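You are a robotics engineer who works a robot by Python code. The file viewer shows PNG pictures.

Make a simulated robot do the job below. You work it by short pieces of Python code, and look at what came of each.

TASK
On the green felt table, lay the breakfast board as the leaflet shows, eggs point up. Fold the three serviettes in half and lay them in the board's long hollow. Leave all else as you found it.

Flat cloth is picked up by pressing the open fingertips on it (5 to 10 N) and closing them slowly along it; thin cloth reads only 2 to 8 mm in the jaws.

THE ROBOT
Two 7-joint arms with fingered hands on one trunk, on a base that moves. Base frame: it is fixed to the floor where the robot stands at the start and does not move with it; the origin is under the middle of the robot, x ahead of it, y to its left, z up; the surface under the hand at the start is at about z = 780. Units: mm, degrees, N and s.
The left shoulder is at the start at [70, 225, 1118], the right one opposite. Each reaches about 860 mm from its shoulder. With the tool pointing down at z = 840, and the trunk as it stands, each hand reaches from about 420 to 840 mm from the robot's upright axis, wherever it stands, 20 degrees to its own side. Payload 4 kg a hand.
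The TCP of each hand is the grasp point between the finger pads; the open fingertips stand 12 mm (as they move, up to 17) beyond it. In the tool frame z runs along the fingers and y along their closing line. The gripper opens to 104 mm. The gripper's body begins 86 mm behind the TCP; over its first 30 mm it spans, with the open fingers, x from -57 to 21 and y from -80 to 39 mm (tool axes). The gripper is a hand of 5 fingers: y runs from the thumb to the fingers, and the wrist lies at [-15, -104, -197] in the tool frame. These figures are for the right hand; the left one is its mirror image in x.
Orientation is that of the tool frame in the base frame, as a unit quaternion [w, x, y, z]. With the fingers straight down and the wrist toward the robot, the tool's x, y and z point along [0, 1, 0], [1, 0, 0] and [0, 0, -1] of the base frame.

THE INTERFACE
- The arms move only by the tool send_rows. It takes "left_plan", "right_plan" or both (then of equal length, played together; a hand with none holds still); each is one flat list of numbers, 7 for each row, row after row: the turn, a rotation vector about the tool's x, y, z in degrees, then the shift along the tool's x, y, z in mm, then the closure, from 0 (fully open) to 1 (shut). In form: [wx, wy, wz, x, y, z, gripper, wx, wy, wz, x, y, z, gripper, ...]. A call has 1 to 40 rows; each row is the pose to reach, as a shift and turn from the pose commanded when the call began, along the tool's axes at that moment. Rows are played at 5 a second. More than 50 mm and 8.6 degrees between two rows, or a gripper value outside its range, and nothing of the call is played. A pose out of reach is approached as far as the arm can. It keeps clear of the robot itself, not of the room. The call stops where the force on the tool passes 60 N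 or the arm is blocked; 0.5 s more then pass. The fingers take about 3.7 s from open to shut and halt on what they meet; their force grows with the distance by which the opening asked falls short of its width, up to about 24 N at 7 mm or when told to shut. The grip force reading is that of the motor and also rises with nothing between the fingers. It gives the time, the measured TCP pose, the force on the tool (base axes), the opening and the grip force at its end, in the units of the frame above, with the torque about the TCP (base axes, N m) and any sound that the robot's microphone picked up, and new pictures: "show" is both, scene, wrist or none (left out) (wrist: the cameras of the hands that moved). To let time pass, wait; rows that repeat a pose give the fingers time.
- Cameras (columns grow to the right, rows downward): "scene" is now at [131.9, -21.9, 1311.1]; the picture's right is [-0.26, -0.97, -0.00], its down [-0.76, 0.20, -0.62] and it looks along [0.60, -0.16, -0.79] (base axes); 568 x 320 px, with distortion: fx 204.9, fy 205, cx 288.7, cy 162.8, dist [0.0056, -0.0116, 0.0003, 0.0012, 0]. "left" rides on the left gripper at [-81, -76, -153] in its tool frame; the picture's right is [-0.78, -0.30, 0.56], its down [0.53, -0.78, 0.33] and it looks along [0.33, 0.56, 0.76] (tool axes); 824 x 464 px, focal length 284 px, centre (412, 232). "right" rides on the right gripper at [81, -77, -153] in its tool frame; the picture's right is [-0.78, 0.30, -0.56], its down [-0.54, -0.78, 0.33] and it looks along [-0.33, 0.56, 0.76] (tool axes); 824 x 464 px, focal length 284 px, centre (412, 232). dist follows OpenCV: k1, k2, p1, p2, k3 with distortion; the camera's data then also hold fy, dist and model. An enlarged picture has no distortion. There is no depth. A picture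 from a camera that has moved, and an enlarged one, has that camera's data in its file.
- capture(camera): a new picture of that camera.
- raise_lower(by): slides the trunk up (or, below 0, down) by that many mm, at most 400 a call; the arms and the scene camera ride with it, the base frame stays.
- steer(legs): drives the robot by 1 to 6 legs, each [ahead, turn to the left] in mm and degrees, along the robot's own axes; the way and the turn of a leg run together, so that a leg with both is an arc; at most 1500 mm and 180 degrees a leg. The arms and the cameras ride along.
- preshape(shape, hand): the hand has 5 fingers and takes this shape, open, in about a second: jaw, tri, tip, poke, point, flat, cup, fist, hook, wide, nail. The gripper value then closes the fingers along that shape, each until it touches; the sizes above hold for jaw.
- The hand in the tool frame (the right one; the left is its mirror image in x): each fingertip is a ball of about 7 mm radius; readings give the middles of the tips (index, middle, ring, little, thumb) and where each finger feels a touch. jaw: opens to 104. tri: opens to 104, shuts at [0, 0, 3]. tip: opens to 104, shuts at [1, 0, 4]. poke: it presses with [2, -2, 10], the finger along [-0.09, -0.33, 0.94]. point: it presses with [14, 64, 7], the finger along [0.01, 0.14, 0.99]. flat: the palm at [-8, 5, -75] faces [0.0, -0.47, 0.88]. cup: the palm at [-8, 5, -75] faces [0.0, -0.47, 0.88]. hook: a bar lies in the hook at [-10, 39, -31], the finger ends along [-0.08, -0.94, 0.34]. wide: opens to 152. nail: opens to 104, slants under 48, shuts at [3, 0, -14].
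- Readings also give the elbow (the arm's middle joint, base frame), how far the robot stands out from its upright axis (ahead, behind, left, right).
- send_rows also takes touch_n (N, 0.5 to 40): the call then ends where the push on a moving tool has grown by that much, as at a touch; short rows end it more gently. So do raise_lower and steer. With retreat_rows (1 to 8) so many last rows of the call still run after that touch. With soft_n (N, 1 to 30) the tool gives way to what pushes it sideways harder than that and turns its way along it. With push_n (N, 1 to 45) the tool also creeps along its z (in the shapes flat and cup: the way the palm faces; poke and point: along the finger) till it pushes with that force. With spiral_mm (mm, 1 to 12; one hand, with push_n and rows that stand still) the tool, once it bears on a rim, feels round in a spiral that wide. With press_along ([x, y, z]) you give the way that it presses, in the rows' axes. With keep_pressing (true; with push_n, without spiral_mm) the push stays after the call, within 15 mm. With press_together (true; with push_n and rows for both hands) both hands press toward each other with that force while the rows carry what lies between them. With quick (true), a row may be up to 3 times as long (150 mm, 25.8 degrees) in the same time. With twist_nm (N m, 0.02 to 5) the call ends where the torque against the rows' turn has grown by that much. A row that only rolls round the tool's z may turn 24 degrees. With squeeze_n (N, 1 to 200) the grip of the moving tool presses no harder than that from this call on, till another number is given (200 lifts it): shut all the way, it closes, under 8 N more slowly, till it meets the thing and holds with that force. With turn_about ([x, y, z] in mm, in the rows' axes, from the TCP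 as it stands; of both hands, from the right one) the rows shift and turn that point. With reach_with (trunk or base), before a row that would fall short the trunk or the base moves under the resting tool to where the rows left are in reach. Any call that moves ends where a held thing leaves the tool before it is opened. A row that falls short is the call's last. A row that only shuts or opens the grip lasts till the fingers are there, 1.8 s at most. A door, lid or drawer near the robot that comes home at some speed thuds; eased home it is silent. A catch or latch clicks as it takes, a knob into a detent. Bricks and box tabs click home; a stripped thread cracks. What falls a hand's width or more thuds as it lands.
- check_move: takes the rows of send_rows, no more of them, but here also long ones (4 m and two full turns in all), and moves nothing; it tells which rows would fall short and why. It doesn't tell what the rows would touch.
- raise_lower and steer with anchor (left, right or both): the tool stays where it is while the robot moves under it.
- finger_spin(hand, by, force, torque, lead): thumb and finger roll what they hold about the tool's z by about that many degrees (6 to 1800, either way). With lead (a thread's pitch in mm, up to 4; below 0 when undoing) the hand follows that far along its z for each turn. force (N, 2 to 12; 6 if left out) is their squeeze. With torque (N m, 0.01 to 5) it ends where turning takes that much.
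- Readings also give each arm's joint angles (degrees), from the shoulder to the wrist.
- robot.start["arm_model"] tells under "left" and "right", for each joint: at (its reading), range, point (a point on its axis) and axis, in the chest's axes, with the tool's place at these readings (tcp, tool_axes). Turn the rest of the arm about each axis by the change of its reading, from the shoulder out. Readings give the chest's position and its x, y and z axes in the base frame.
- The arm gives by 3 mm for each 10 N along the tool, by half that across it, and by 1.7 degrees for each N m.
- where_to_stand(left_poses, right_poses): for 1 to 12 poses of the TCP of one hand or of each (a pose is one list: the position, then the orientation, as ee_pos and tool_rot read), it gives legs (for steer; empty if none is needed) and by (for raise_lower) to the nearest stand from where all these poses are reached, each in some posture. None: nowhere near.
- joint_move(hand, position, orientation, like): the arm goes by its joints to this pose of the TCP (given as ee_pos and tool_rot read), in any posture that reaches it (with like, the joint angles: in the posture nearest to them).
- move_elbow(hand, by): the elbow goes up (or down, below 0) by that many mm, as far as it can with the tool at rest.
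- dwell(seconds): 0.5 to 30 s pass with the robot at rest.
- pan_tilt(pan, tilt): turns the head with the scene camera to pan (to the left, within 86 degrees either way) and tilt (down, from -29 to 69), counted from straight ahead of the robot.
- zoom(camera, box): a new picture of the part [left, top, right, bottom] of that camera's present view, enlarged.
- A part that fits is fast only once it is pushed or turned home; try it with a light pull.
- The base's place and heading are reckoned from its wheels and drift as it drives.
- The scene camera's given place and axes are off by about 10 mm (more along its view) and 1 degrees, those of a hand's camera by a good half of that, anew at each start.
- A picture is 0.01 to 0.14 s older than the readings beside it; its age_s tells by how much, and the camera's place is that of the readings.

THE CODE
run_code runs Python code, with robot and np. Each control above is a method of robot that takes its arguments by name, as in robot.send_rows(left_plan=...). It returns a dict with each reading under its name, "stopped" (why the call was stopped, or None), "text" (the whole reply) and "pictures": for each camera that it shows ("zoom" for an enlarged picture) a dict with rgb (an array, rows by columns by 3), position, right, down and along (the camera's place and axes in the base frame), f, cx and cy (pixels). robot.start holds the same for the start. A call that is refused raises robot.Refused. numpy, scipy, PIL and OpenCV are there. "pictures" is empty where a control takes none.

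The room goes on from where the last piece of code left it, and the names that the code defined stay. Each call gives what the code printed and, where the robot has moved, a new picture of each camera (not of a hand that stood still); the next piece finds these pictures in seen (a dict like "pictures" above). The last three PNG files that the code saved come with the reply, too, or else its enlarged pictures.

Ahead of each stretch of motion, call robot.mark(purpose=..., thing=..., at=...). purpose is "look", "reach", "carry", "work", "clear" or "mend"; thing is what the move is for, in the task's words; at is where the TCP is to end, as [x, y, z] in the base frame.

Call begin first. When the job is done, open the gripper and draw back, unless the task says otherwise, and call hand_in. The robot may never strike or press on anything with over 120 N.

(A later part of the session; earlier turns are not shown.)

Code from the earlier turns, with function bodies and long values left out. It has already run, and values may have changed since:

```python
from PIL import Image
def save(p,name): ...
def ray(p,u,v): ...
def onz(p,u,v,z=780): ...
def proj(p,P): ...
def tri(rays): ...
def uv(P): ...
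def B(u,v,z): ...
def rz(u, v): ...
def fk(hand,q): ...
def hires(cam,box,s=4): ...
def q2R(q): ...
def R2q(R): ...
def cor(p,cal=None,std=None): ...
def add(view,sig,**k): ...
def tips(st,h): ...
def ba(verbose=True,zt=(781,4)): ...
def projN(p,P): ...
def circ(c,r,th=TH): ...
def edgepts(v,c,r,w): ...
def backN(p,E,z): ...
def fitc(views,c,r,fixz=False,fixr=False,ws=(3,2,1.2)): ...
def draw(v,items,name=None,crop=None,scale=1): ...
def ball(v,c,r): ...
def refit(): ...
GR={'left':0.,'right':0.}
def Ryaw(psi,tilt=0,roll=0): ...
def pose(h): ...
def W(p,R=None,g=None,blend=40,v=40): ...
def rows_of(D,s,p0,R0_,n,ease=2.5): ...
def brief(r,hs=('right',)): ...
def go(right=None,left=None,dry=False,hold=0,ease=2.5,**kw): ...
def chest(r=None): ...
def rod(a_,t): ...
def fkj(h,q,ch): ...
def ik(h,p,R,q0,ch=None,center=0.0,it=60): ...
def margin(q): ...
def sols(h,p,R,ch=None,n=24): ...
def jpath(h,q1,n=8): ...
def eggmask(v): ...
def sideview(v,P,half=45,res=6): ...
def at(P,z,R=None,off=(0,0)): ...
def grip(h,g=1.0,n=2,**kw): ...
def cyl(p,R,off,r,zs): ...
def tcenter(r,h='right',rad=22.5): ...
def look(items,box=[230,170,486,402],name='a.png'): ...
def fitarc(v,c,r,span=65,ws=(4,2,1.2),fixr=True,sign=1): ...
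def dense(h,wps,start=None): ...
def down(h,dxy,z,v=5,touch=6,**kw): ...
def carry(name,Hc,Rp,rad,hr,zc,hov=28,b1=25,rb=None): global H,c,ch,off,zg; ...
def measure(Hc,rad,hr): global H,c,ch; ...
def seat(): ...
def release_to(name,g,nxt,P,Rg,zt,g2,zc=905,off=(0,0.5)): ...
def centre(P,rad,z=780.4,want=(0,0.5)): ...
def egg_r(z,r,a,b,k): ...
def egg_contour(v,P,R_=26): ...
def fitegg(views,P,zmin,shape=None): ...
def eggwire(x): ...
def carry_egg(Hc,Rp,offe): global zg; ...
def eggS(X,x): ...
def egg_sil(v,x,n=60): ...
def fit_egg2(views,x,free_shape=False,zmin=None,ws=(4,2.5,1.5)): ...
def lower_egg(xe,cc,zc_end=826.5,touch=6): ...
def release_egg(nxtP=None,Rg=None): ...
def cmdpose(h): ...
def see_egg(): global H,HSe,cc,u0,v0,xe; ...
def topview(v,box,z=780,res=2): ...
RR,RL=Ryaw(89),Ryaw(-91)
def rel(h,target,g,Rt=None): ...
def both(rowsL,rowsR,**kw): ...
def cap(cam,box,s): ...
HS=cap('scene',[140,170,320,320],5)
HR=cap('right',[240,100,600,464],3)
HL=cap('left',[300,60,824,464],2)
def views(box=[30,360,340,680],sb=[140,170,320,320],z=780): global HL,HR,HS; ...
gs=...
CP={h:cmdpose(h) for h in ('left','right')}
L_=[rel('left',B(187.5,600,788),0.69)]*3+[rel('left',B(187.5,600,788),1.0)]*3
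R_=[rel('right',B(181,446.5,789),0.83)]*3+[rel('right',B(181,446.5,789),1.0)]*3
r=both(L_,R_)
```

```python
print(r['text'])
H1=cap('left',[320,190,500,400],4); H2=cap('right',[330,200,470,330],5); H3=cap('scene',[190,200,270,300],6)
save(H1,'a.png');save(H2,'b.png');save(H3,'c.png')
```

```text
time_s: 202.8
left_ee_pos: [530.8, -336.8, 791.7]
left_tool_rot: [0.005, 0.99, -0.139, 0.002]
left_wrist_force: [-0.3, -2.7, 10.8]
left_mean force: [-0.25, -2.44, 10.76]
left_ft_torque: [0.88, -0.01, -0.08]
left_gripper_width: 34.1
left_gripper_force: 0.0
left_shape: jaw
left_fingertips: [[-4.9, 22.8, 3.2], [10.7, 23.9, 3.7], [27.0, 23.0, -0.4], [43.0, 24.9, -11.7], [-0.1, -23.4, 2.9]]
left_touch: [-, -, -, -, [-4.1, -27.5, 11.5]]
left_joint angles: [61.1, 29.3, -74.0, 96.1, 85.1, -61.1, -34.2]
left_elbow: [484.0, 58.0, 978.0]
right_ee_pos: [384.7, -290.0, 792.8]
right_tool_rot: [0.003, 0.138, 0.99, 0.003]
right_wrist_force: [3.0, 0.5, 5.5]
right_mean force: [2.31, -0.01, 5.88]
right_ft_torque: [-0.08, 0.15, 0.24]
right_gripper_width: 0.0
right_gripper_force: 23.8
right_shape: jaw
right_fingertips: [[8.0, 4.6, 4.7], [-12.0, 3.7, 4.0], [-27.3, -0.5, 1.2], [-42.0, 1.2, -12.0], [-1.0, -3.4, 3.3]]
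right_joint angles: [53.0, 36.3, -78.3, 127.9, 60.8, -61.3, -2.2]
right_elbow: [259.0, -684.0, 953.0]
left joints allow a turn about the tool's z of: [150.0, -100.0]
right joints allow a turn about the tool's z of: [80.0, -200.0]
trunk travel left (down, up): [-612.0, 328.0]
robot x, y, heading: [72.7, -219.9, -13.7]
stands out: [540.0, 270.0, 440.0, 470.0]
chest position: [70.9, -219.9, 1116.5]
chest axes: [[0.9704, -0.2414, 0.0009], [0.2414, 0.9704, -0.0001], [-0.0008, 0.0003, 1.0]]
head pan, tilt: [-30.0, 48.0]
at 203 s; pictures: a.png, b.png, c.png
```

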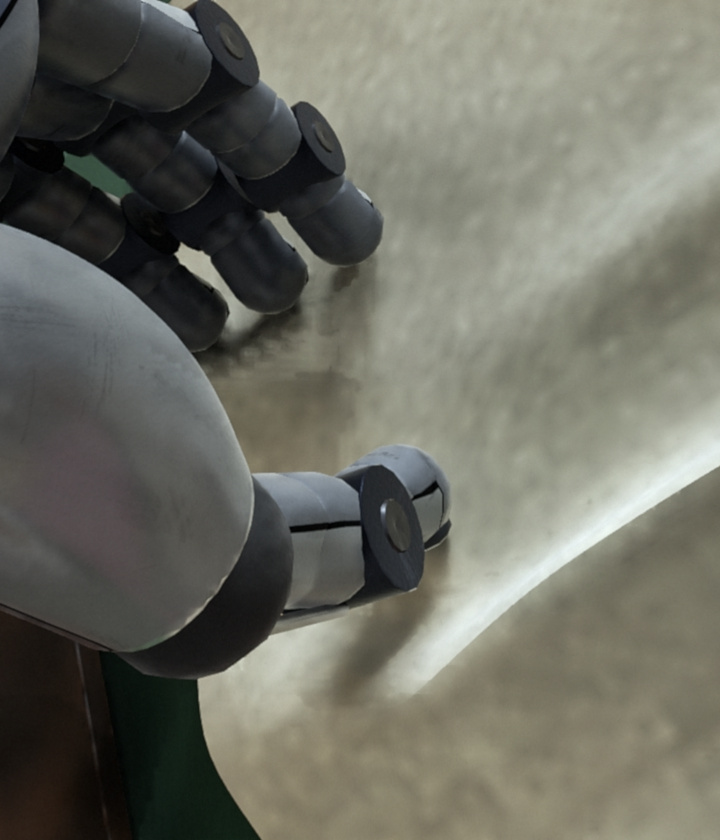

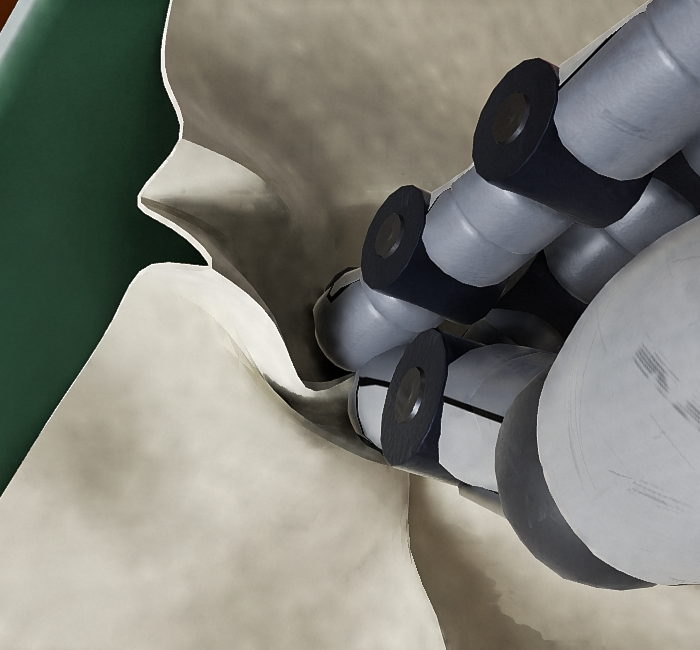

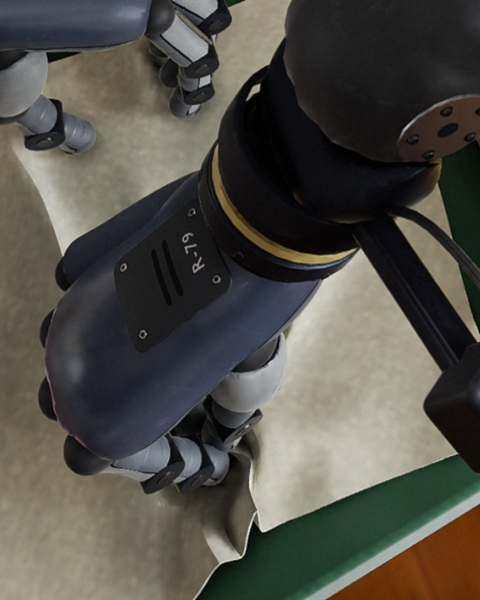

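```python
CP={h:cmdpose(h) for h in ('left','right')}; print({h:uv(CP[h][0]) for h in CP})
Rt=Ryaw(-91,tilt=-1)
L_=[rel('left',B(187.5,600,790.2),0.69,Rt)]*2+[rel('left',B(187.5,600,790.2),1.0,Rt)]*2
r=both(L_,None)
views()
```

```text
{'left': array([187.4, 600.1, 787.3]), 'right': array([180.7, 446.2, 790. ])}
left uvz [187.2 599.5 792.2] yaw -91.0 zax [-0.014, 0.0, -1.0] F [0.7 0.4 5.6] w 0.0 gf 24.3 q [61.8, 28.8, -74.4, 96.0, 84.6, -62.2, -33.2] elb [-178.9  455.2  980. ]
right uvz [180.5 446.4 792.8] yaw 89.1 zax [-0.007, 0.005, -1.0] F [-0.5  2.3  5.4] w 0.0 gf 24.1 q [53.0, 36.3, -78.4, 128.0, 60.8, -61.3, -2.1] elb [593.7 427.2 953. ]
t 205.6 stopped None {'left_mean force': [-0.69, -2.66, 5.47], 'right_mean force': [2.57, 0.31, 5.39], "left joints allow a turn about the tool's z of": [150.0, -100.0]}
left [[-6.0, 14.4, 3.1], [11.0, 1.1, 3.1], [27.3, 2.9, 0.3], [42.0, 4.3, -10.6], [-2.0, 0.2, 2.9]]
right [[8.0, 4.6, 4.7], [-12.0, 3.7, 4.0], [-27.3, -0.5, 1.2], [-42.0, 1.2, -12.0], [-1.6, -1.5, 2.2]]
at 206 s; pictures: scene, left, a.png, b.png
```

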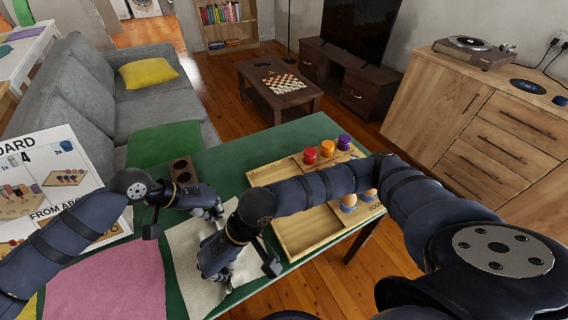

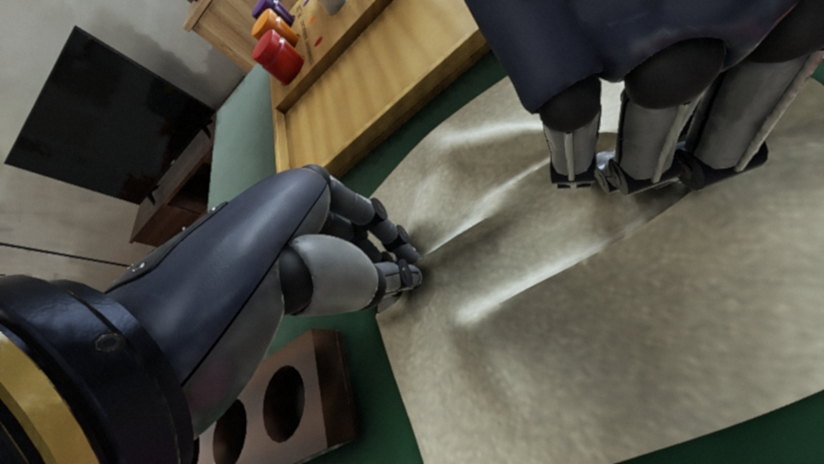

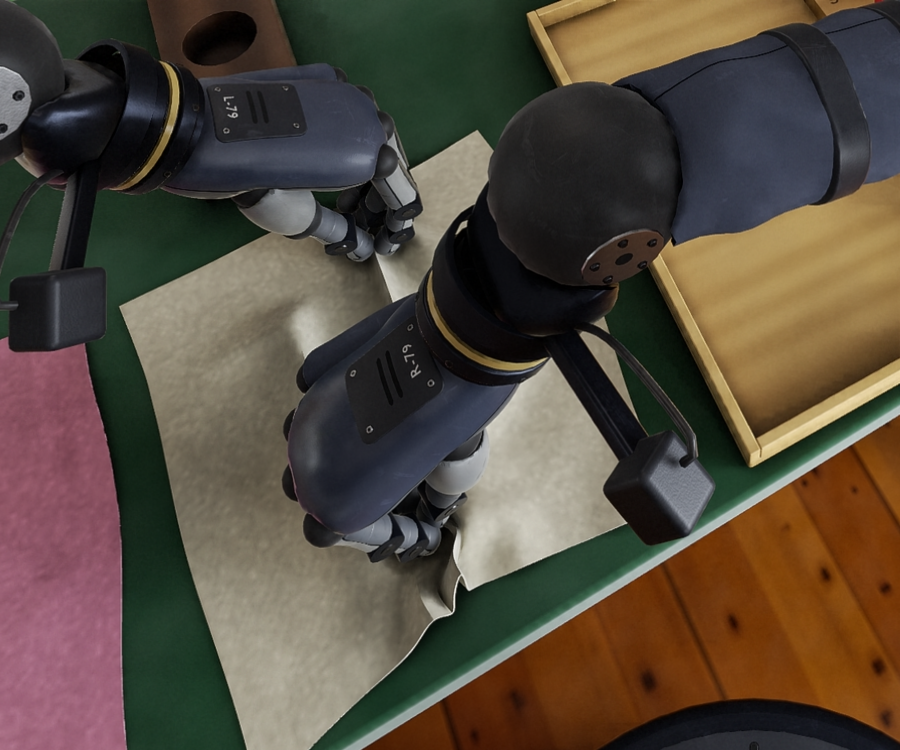

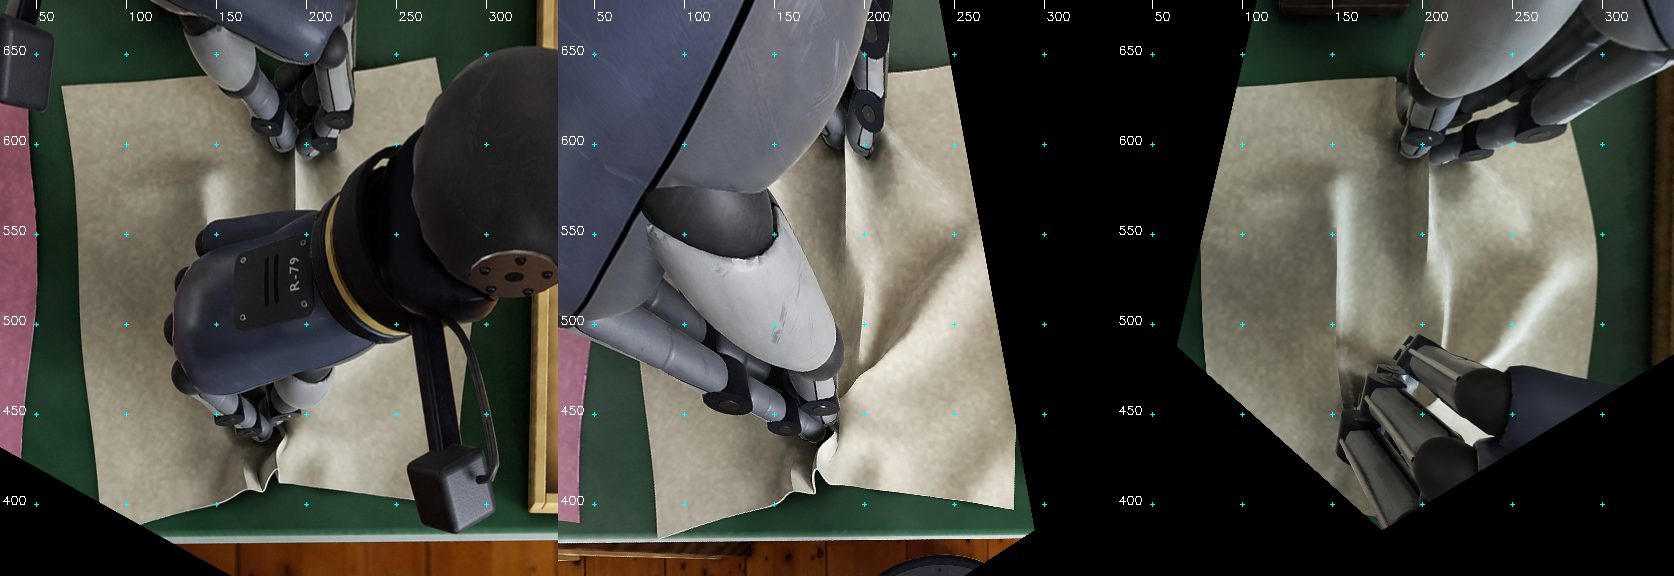

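```python
robot.mark(purpose='work',thing='white serviette',at=list(B(182,447,930)))
r=go(right=[W(B(182,447,930),RR,v=16)],left=[W(B(186,600,930),RL,v=16)])
HS=cap('scene',[140,170,320,320],5); save(HS,'a.png')
```

```text
right uvz [182.4 447.4 929.5] yaw 89.1 zax [0.002, 0.0, -1.0] F [ 1.5  0.2 -2.7] w 0.0 gf 24.0 q [68.8, 33.1, -66.1, 133.1, 80.2, -74.0, 7.1] elb [ 578.1  473.8 1020. ]
left uvz [186.5 600.7 929.6] yaw -91.0 zax [-0.002, 0.004, -1.0] F [2.1 0.2 1.2] w 0.0 gf 24.1 q [74.2, 29.2, -67.5, 100.7, 93.8, -72.9, -25.0] elb [-181.7  477.2 1042. ]
t 208.7 stopped None {"left joints allow a turn about the tool's z of": [150.0, -100.0], "right joints allow a turn about the tool's z of": [150.0, -200.0]}
at 210 s; pictures: scene, right, left, a.png
```

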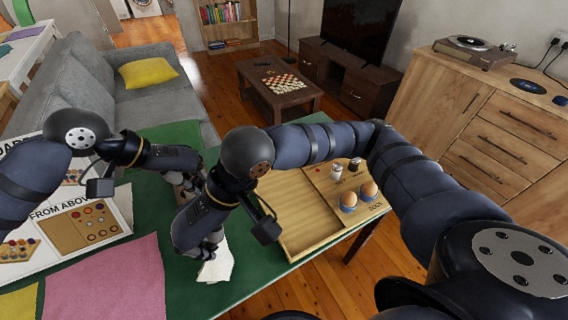

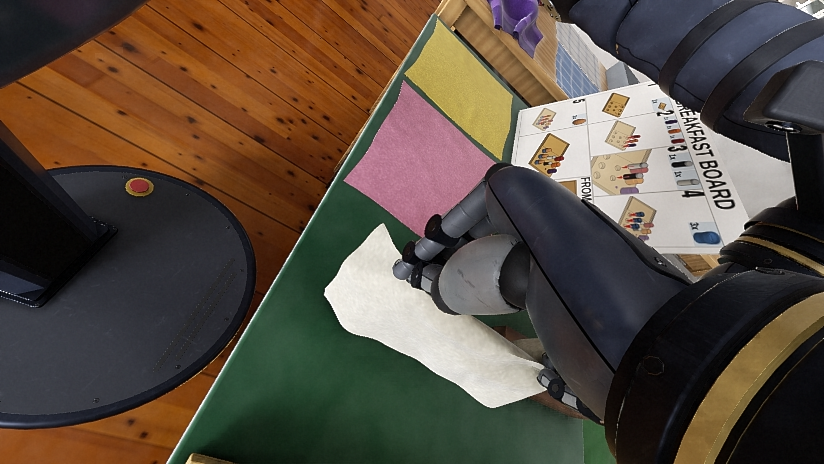

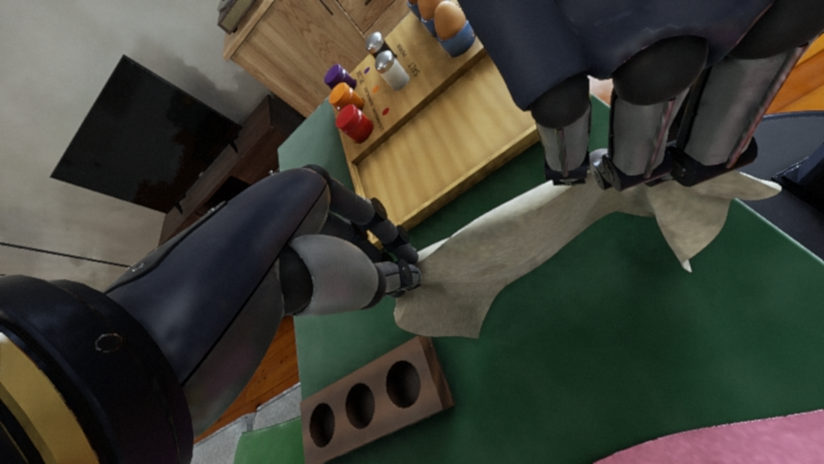

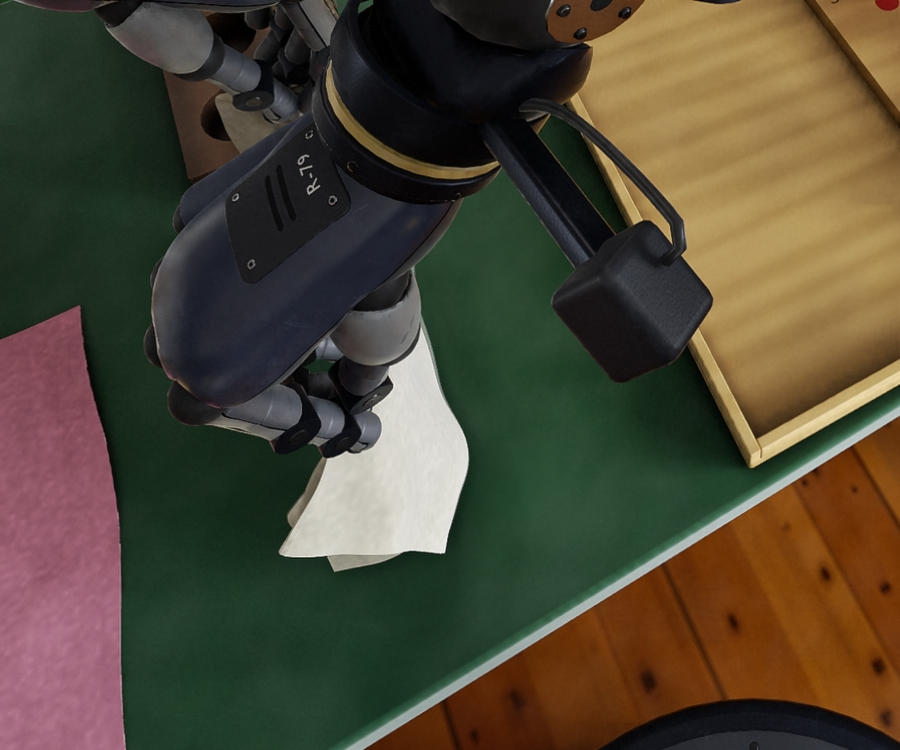

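```python
HR=cap('right',[300,200,590,430],4); HL=cap('left',[380,140,800,350],4)
save(HR,'b.png');save(HL,'c.png')
```

```text
at 210 s; pictures: b.png, c.png
```

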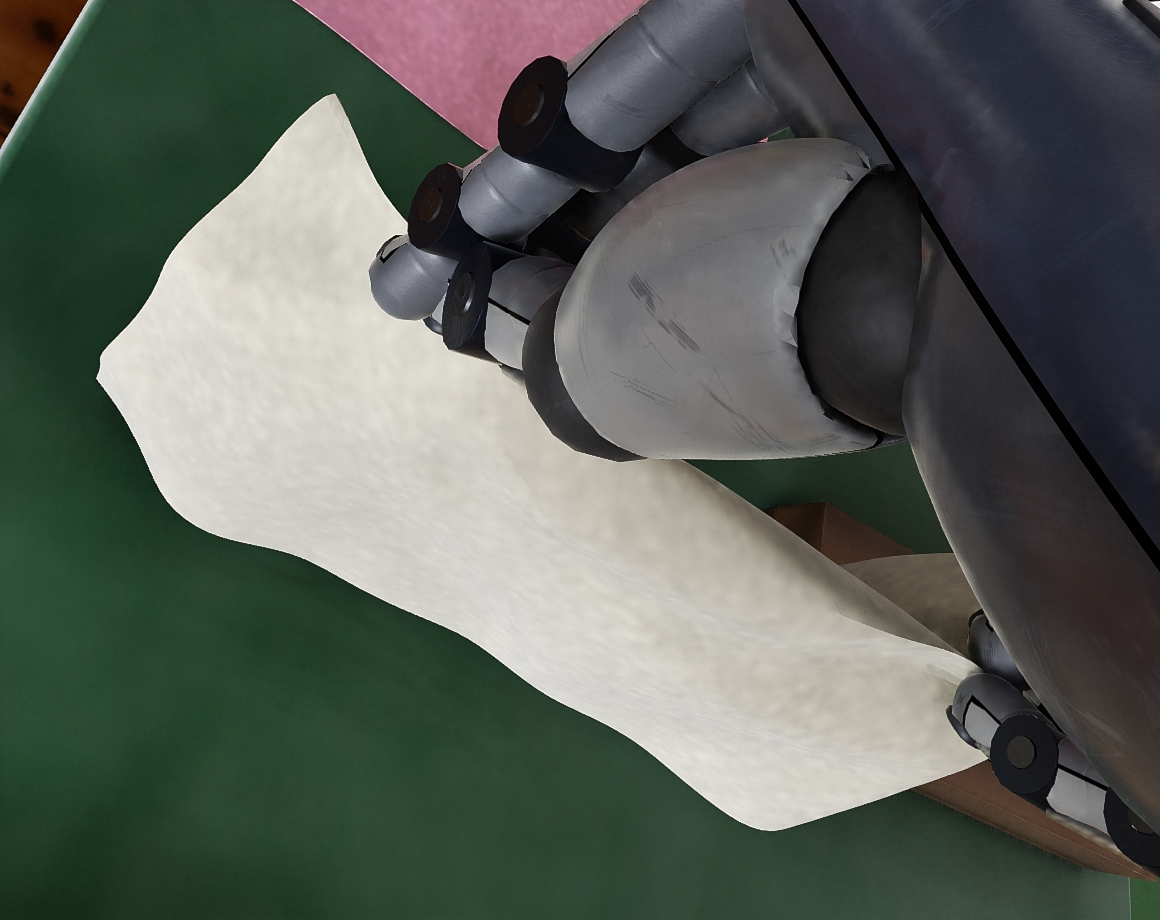

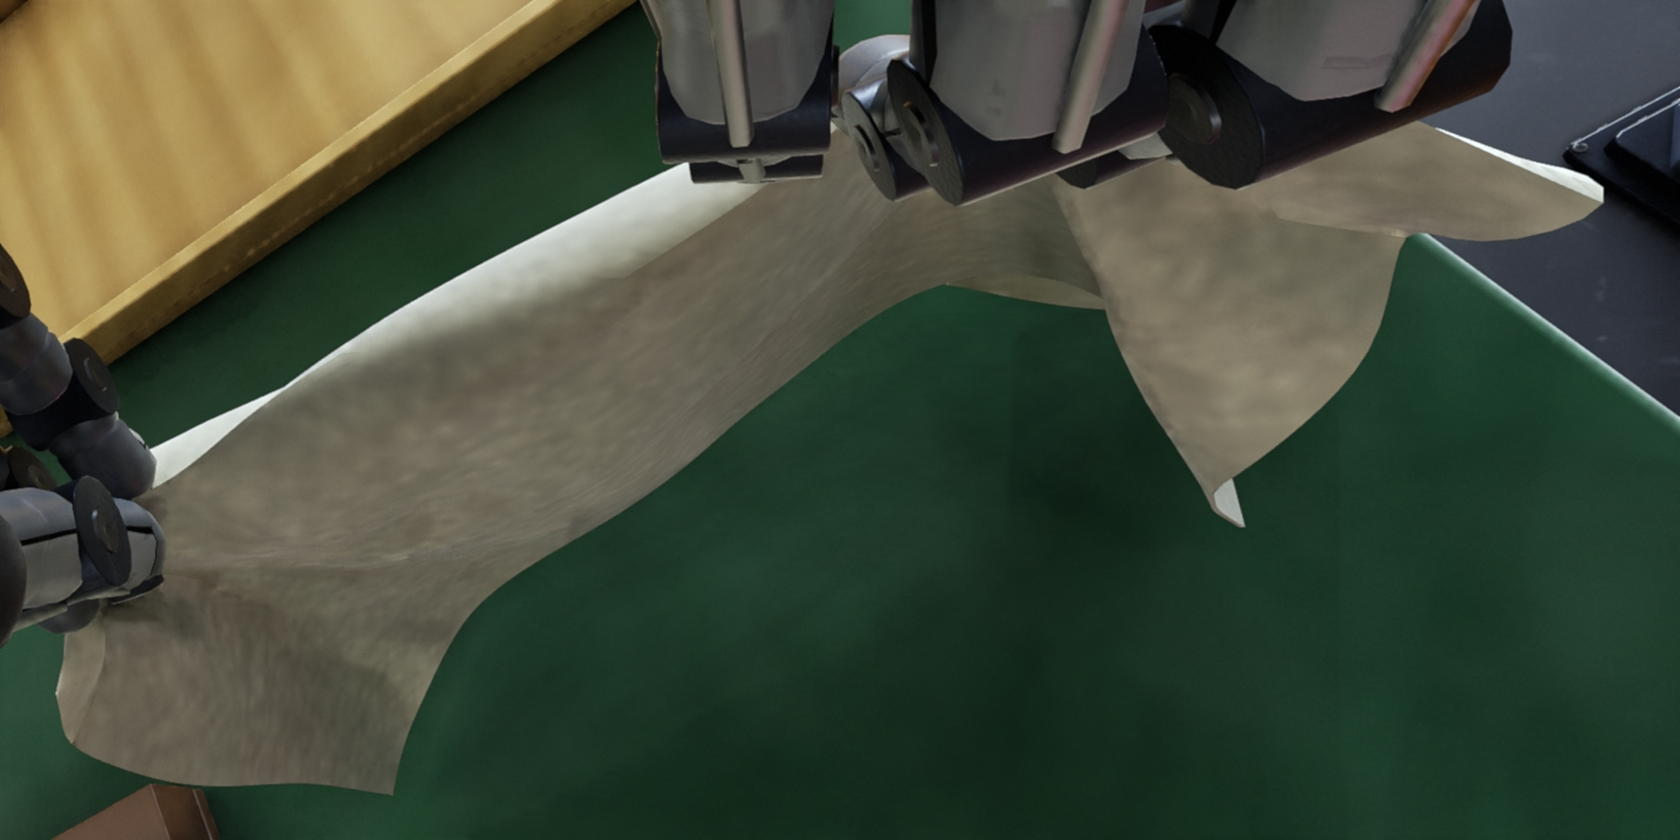

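```python
def T(name,*obs):
    P,e=tri([ray(cor(v),u,w) for v,u,w in obs]); print(name,uv(P),np.round(e,1)); return P
T('nearR',(HR,97,378),(HS,445,553))
T('nearfold',(HR,335,95),(HS,279,552),(HL,1602,195))
T('nearL',(HS,335,572),(HL,1244,527))
T('farfold',(HL,70,740),(HS,216,100))
for z in (800,810,820,830,840): print(z,'farL',uv(onz(cor(HL),393,795,z)),'Lmid',uv(onz(cor(HL),650,485,z)),'farR',uv(onz(cor(HR),770,831,z)),'Rmid',uv(onz(cor(HR),460,635,z)))
```

```text
nearR [181.9 428.5 791.8] [0. 0.]
nearfold [141.5 424.5 899.7] [0.8 1.3 1.6]
nearL [137.7 444.5 794.8] [1. 1.]
farfold [163.6 611.8 933.5] [0.9 0.9]
800 farL [161.8 615.1 800. ] Lmid [196.8 526.5 800. ] farR [218.8 672.  800. ] Rmid [203.9 547.1 800. ]
810 farL [160.  611.7 810. ] Lmid [193.7 526.3 810. ] farR [220.2 661.2 810. ] Rmid [205.9 540.7 810. ]
820 farL [158.1 608.3 820. ] Lmid [190.6 526.1 820. ] farR [221.6 650.5 820. ] Rmid [207.8 534.4 820. ]
830 farL [156.2 604.9 830. ] Lmid [187.5 525.9 830. ] farR [223.  639.7 830. ] Rmid [209.8 528.  830. ]
840 farL [154.4 601.5 840. ] Lmid [184.4 525.7 840. ] farR [224.5 628.9 840. ] Rmid [211.7 521.7 840. ]
at 210 s; pictures: none, as the robot has not moved
```

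```python
robot.mark(purpose='carry',thing='white serviette',at=list(B(478,474,812)))
def pair(pts,vr,vl,ur=0,ul=0,yr=89,yl=-91):
    Rw=[];Lw=[]
    for (u_,dv,z,tilt,g,bl,sp) in pts:
        Rw.append(W(B(u_+ur,vr+dv,z),Ryaw(yr,tilt=-tilt),g,blend=bl,v=sp)); Lw.append(W(B(u_+ul,vl+dv,z),Ryaw(yl,tilt=tilt),g,blend=bl,v=sp))
    return dict(right=Rw,left=Lw)
r=go(**pair([(222,27,925,0,None,15,14),(328,27,832,5,None,15,14),(360,27,826,8,None,10,12)],447,600.5,ur=-2,ul=1.5))
views(box=[150,360,560,720],sb=[190,150,370,300],z=785)
```

```text
right uvz [358.8 474.  825.6] yaw 89.1 zax [0.137, -0.005, -0.991] F [-1.5  1.4  1.1] w 0.0 gf 24.0 q [52.8, 64.7, -65.6, 131.5, 85.3, -66.4, -27.3] elb [ 706.   336.2 1028. ]
left uvz [362.2 627.8 826. ] yaw -90.7 zax [0.137, -0.001, -0.991] F [0.8 0.8 1.4] w 0.0 gf 24.2 q [65.2, 3.7, -73.6, 74.3, 84.1, -56.4, -31.9] elb [-39.4 494.7 983. ]
t 214.4 stopped None {"left joints allow a turn about the tool's z of": [50.0, -100.0], "right joints allow a turn about the tool's z of": [30.0, -190.0]}
at 219 s; pictures: scene, right, left, a.png
```

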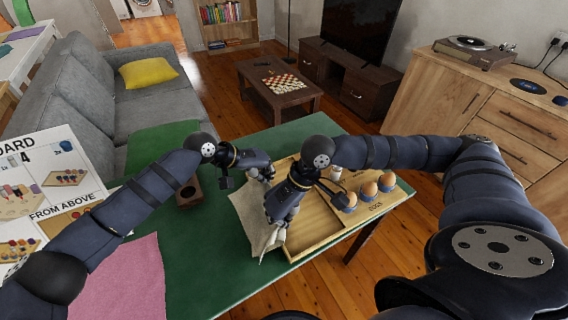

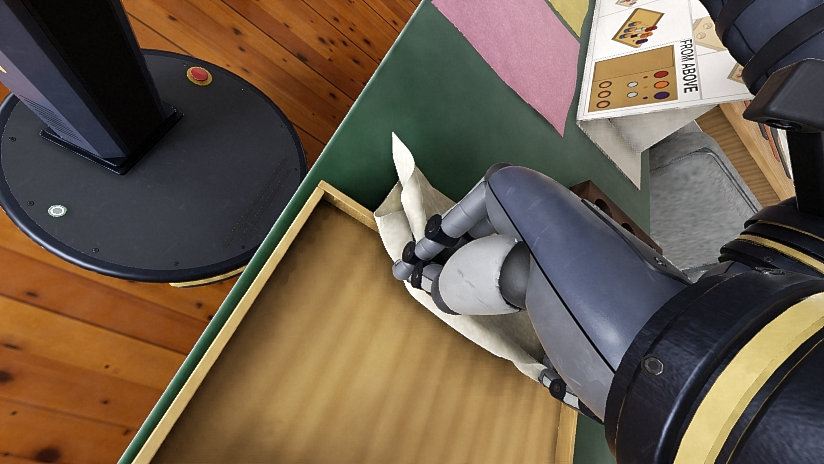

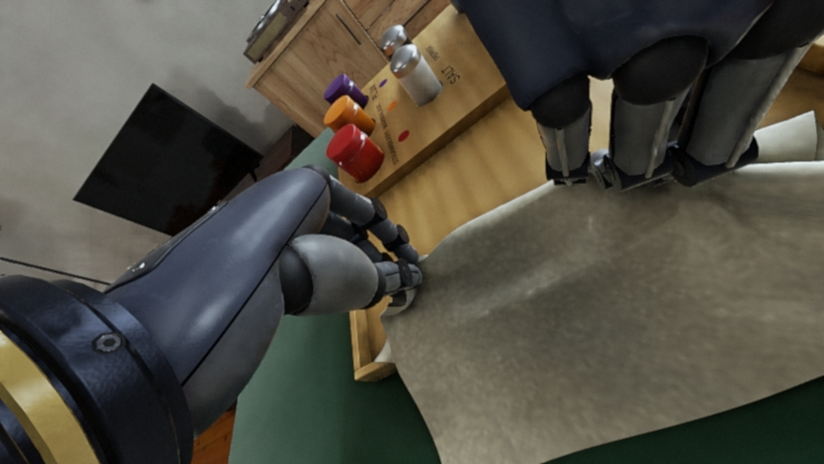

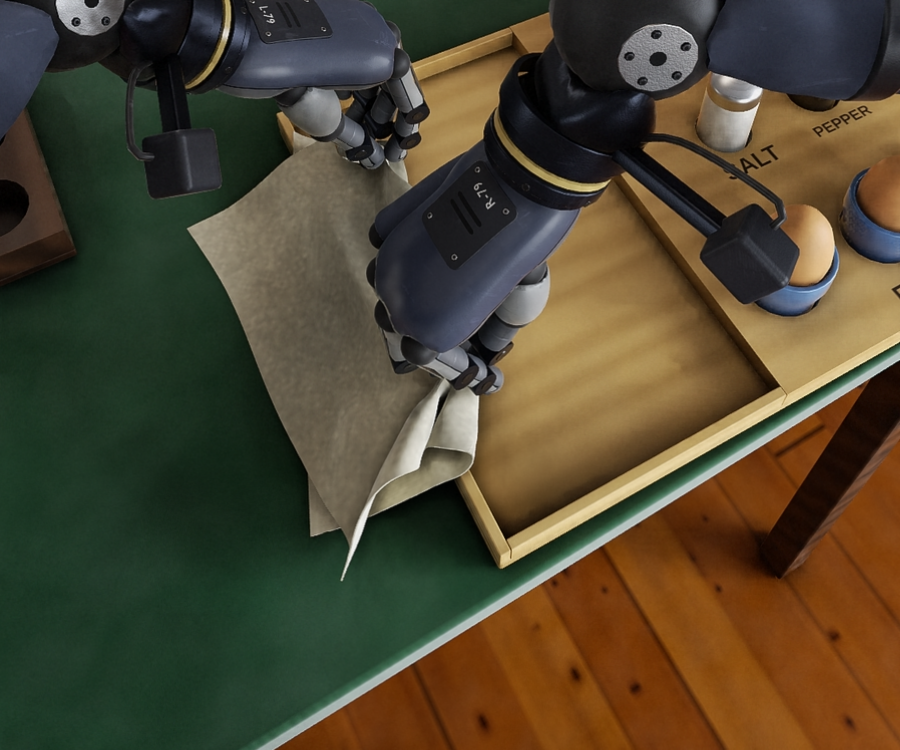

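```python
Image.fromarray(np.hstack([topview(v,[180,360,480,720],z=790,res=1.8) for v in (HS,HR,HL)])).save('a.png')
H2=cap('right',[340,110,560,390],4); save(H2,'b.png')
H3=cap('scene',[235,205,300,275],8); save(H3,'c.png')
T('tip',(H2,(393-340)*4,(131-110)*4),(HS,342,580))
```

```text
tip [252.6 420.6 803.9] [0.5 0.5]
at 225 s; pictures: a.png, b.png, c.png
```

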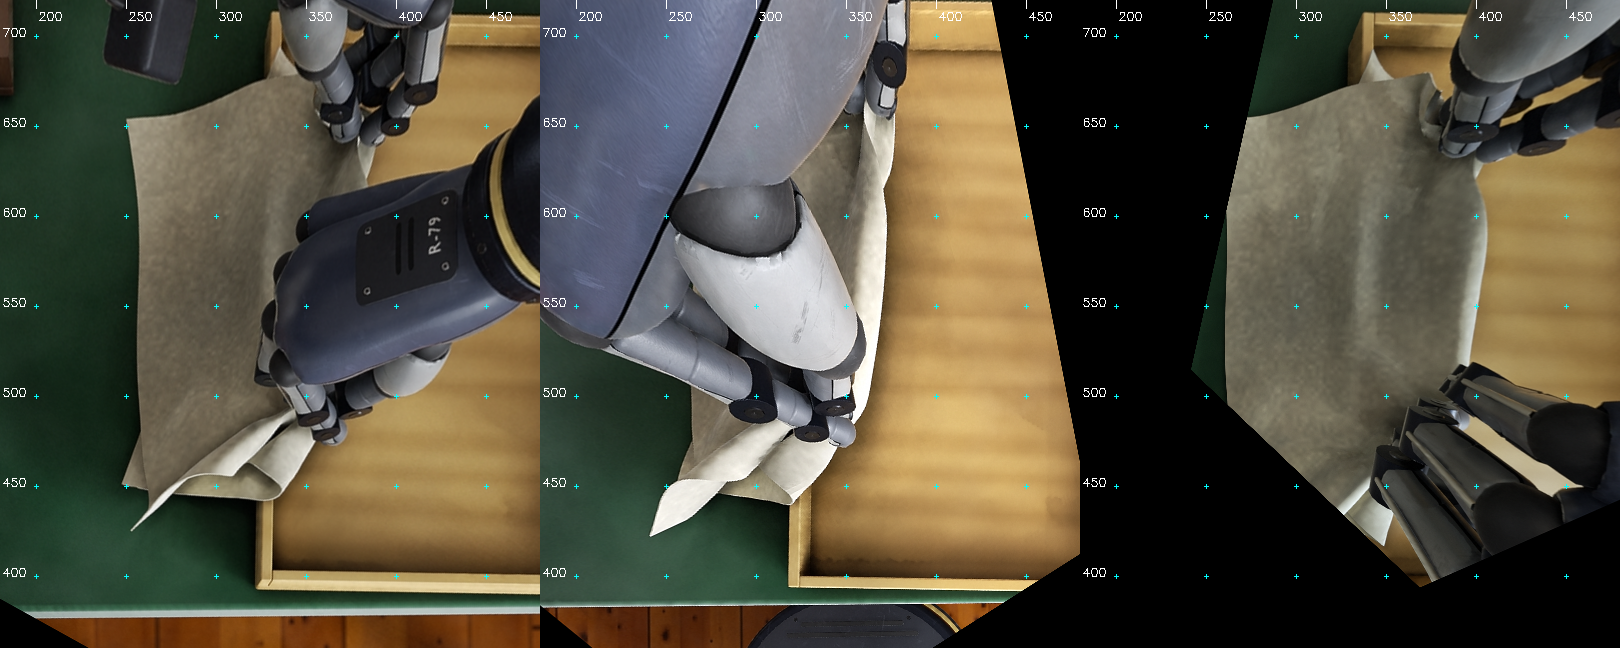

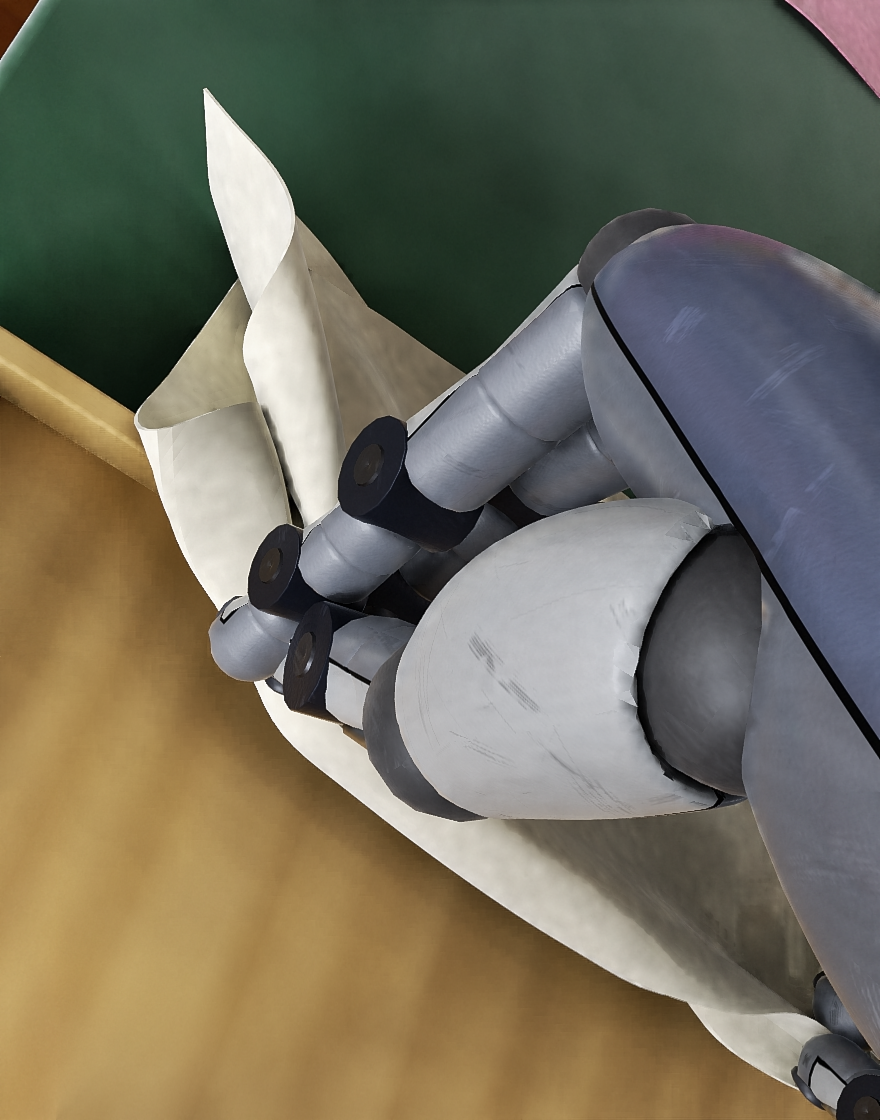

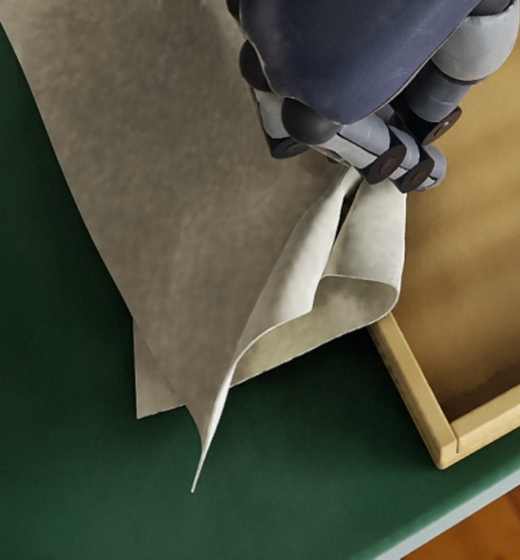

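```python
r=go(**pair([(440,27,824,20,None,15,14),(480,27,814,22,None,10,10)],447,600.5,ur=-0.5,ul=1.5))
views(box=[280,360,580,720],sb=[220,135,400,285],z=790)
```

```text
right uvz [479.9 474.  814. ] yaw 88.9 zax [0.371, -0.004, -0.929] F [-1.5  1.  -2.3] w 0.0 gf 23.8 q [54.6, 77.5, -68.3, 129.3, 85.5, -72.5, -38.9] elb [ 734.8  282.8 1070. ]
left uvz [481.4 627.6 813.6] yaw -91.2 zax [0.371, -0.006, -0.929] F [ 0.   0.6 -0.6] w 0.0 gf 23.9 q [67.4, -11.0, -84.2, 53.1, 108.2, -36.9, -51.3] elb [ 44.6 490.3 995. ]
t 232.5 stopped None {"left joints allow a turn about the tool's z of": [20.0, -10.0], "right joints allow a turn about the tool's z of": [40.0, -190.0]}
at 237 s; pictures: scene, right, left, a.png, b.png
```

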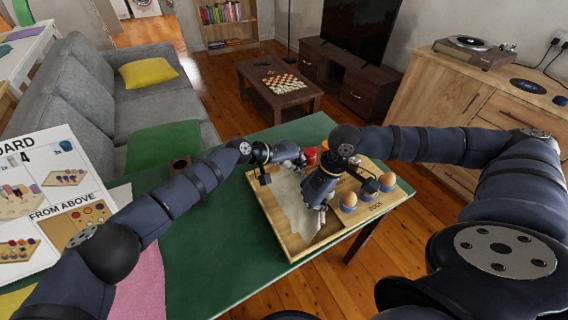

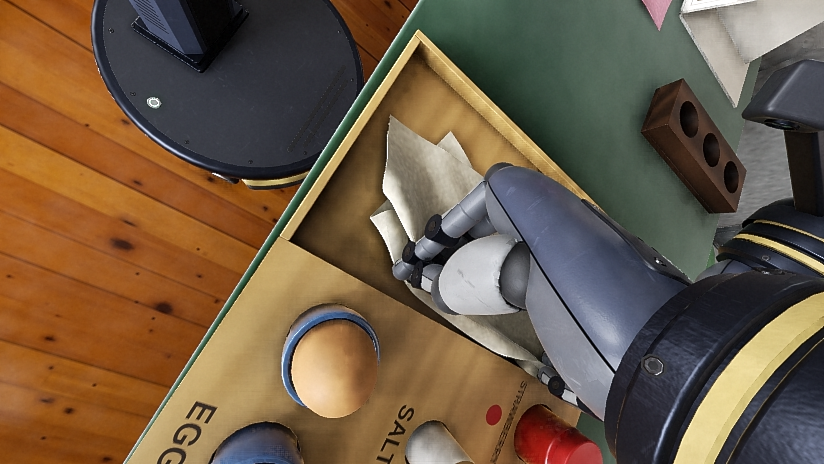

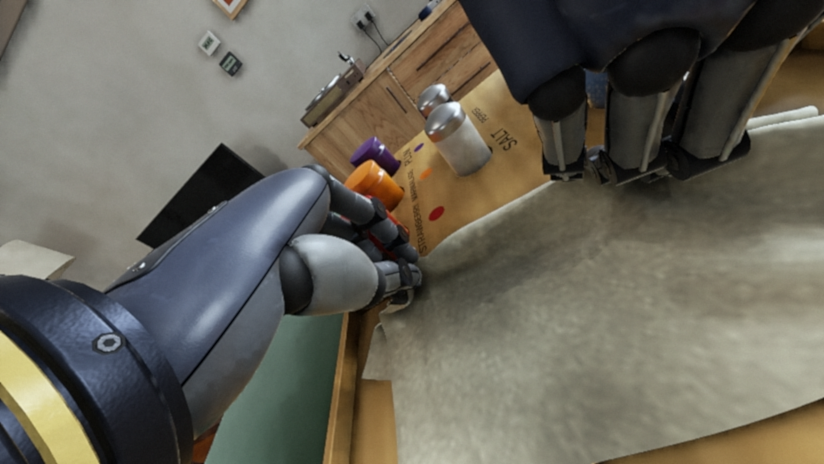

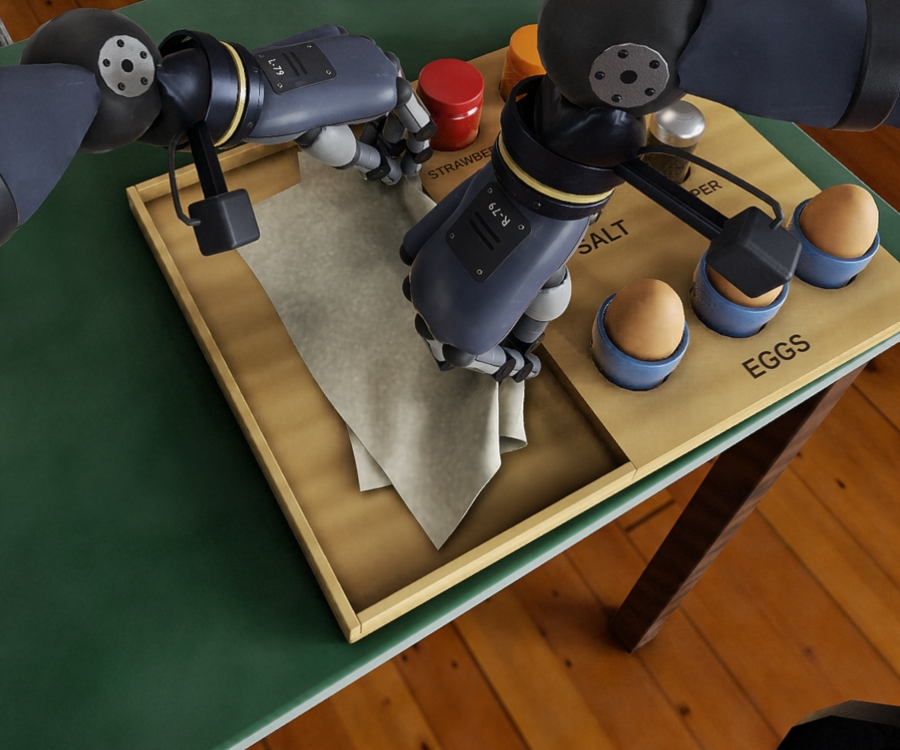

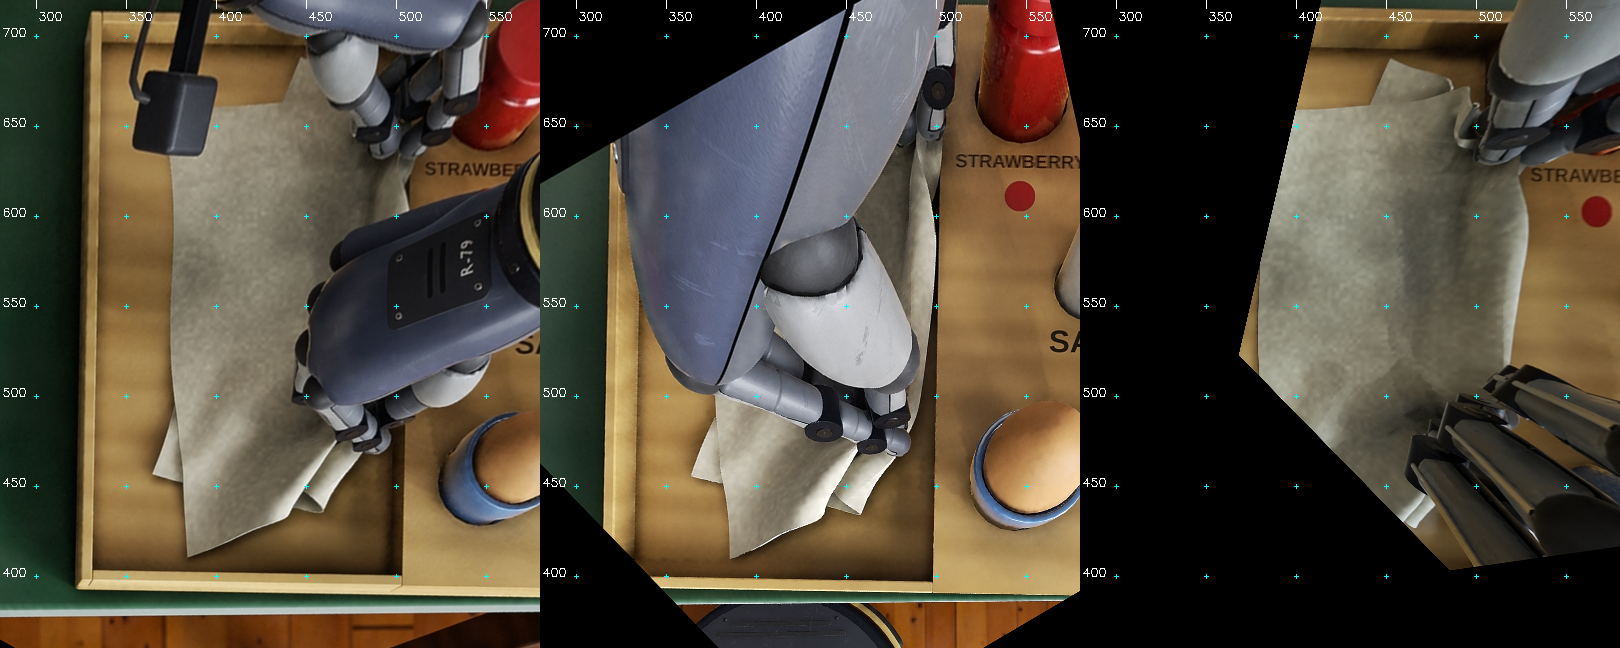

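```python
robot.mark(purpose='clear',thing='white serviette',at=list(B(420,460,900)))
CP={h:cmdpose(h) for h in ('left','right')}
r=both([rel('left',CP['left'][0]+B(-3,0,0),0.8)]*4,[rel('right',CP['right'][0]+B(-3,0,0),0.8)]*4)
r=go(right=[W(B(472,474,850),None,0.75,blend=15,v=15),W(B(430,445,905),RR,0.6,v=25)],left=[W(B(472,627,850),None,0.75,blend=15,v=15),W(B(400,645,905),RL,0.6,v=25)])
views(box=[280,360,580,720],sb=[220,135,400,285],z=789)
```

```text
left uvz [479.  627.3 813.3] yaw -91.2 zax [0.371, -0.006, -0.929] F [ 1.1 -0.   1.4] w 19.5 gf 0.0 q [67.3, -10.5, -84.2, 53.8, 108.0, -36.9, -51.1] elb [ 42.4 490.7 994. ]
right uvz [477.2 474.1 813.9] yaw 89.1 zax [0.37, -0.004, -0.929] F [ 0.6 -0.4  0. ] w 20.5 gf 0.1 q [54.6, 77.0, -68.4, 129.4, 85.3, -72.7, -38.4] elb [ 734.1  285.7 1069. ]
t 239.8 stopped None {'left_mean force': [-0.16, -1.13, 1.19], 'right_mean force': [-0.49, -0.3, -0.14], "left joints allow a turn about the tool's z of": [20.0, -10.0], "right joints allow a turn about the tool's z of": [40.0, -190.0]}
left [[-5.4, 16.9, 3.5], [11.5, 18.0, 4.2], [27.7, 18.7, 0.0], [43.8, 20.6, -11.9], [0.6, -18.8, 3.3]]
right [[5.9, 17.7, 4.7], [-11.4, 16.6, 3.4], [-27.7, 17.7, -0.3], [-43.6, 19.9, -12.0], [-0.3, -17.9, 2.8]]
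right uvz [430.3 445.2 905. ] yaw 89.0 zax [0.006, 0.001, -1.0] F [ 0.4  0.8 -3.5] w 40.6 gf 0.1 q [57.3, 88.8, -60.0, 134.9, 114.4, -62.3, -49.1] elb [ 747.3  232.3 1112. ]
left uvz [400.7 645.3 905.1] yaw -91.0 zax [0.0, 0.0, -1.0] F [ 2.3  2.1 -0.5] w 39.6 gf 0.0 q [88.4, -6.8, -90.3, 60.4, 106.4, -56.1, -30.4] elb [  20.6  518.  1108. ]
t 242.0 stopped None {"left joints allow a turn about the tool's z of": [30.0, -80.0], "right joints allow a turn about the tool's z of": [20.0, -180.0]}
at 242 s; pictures: scene, right, left, a.png, b.png
```

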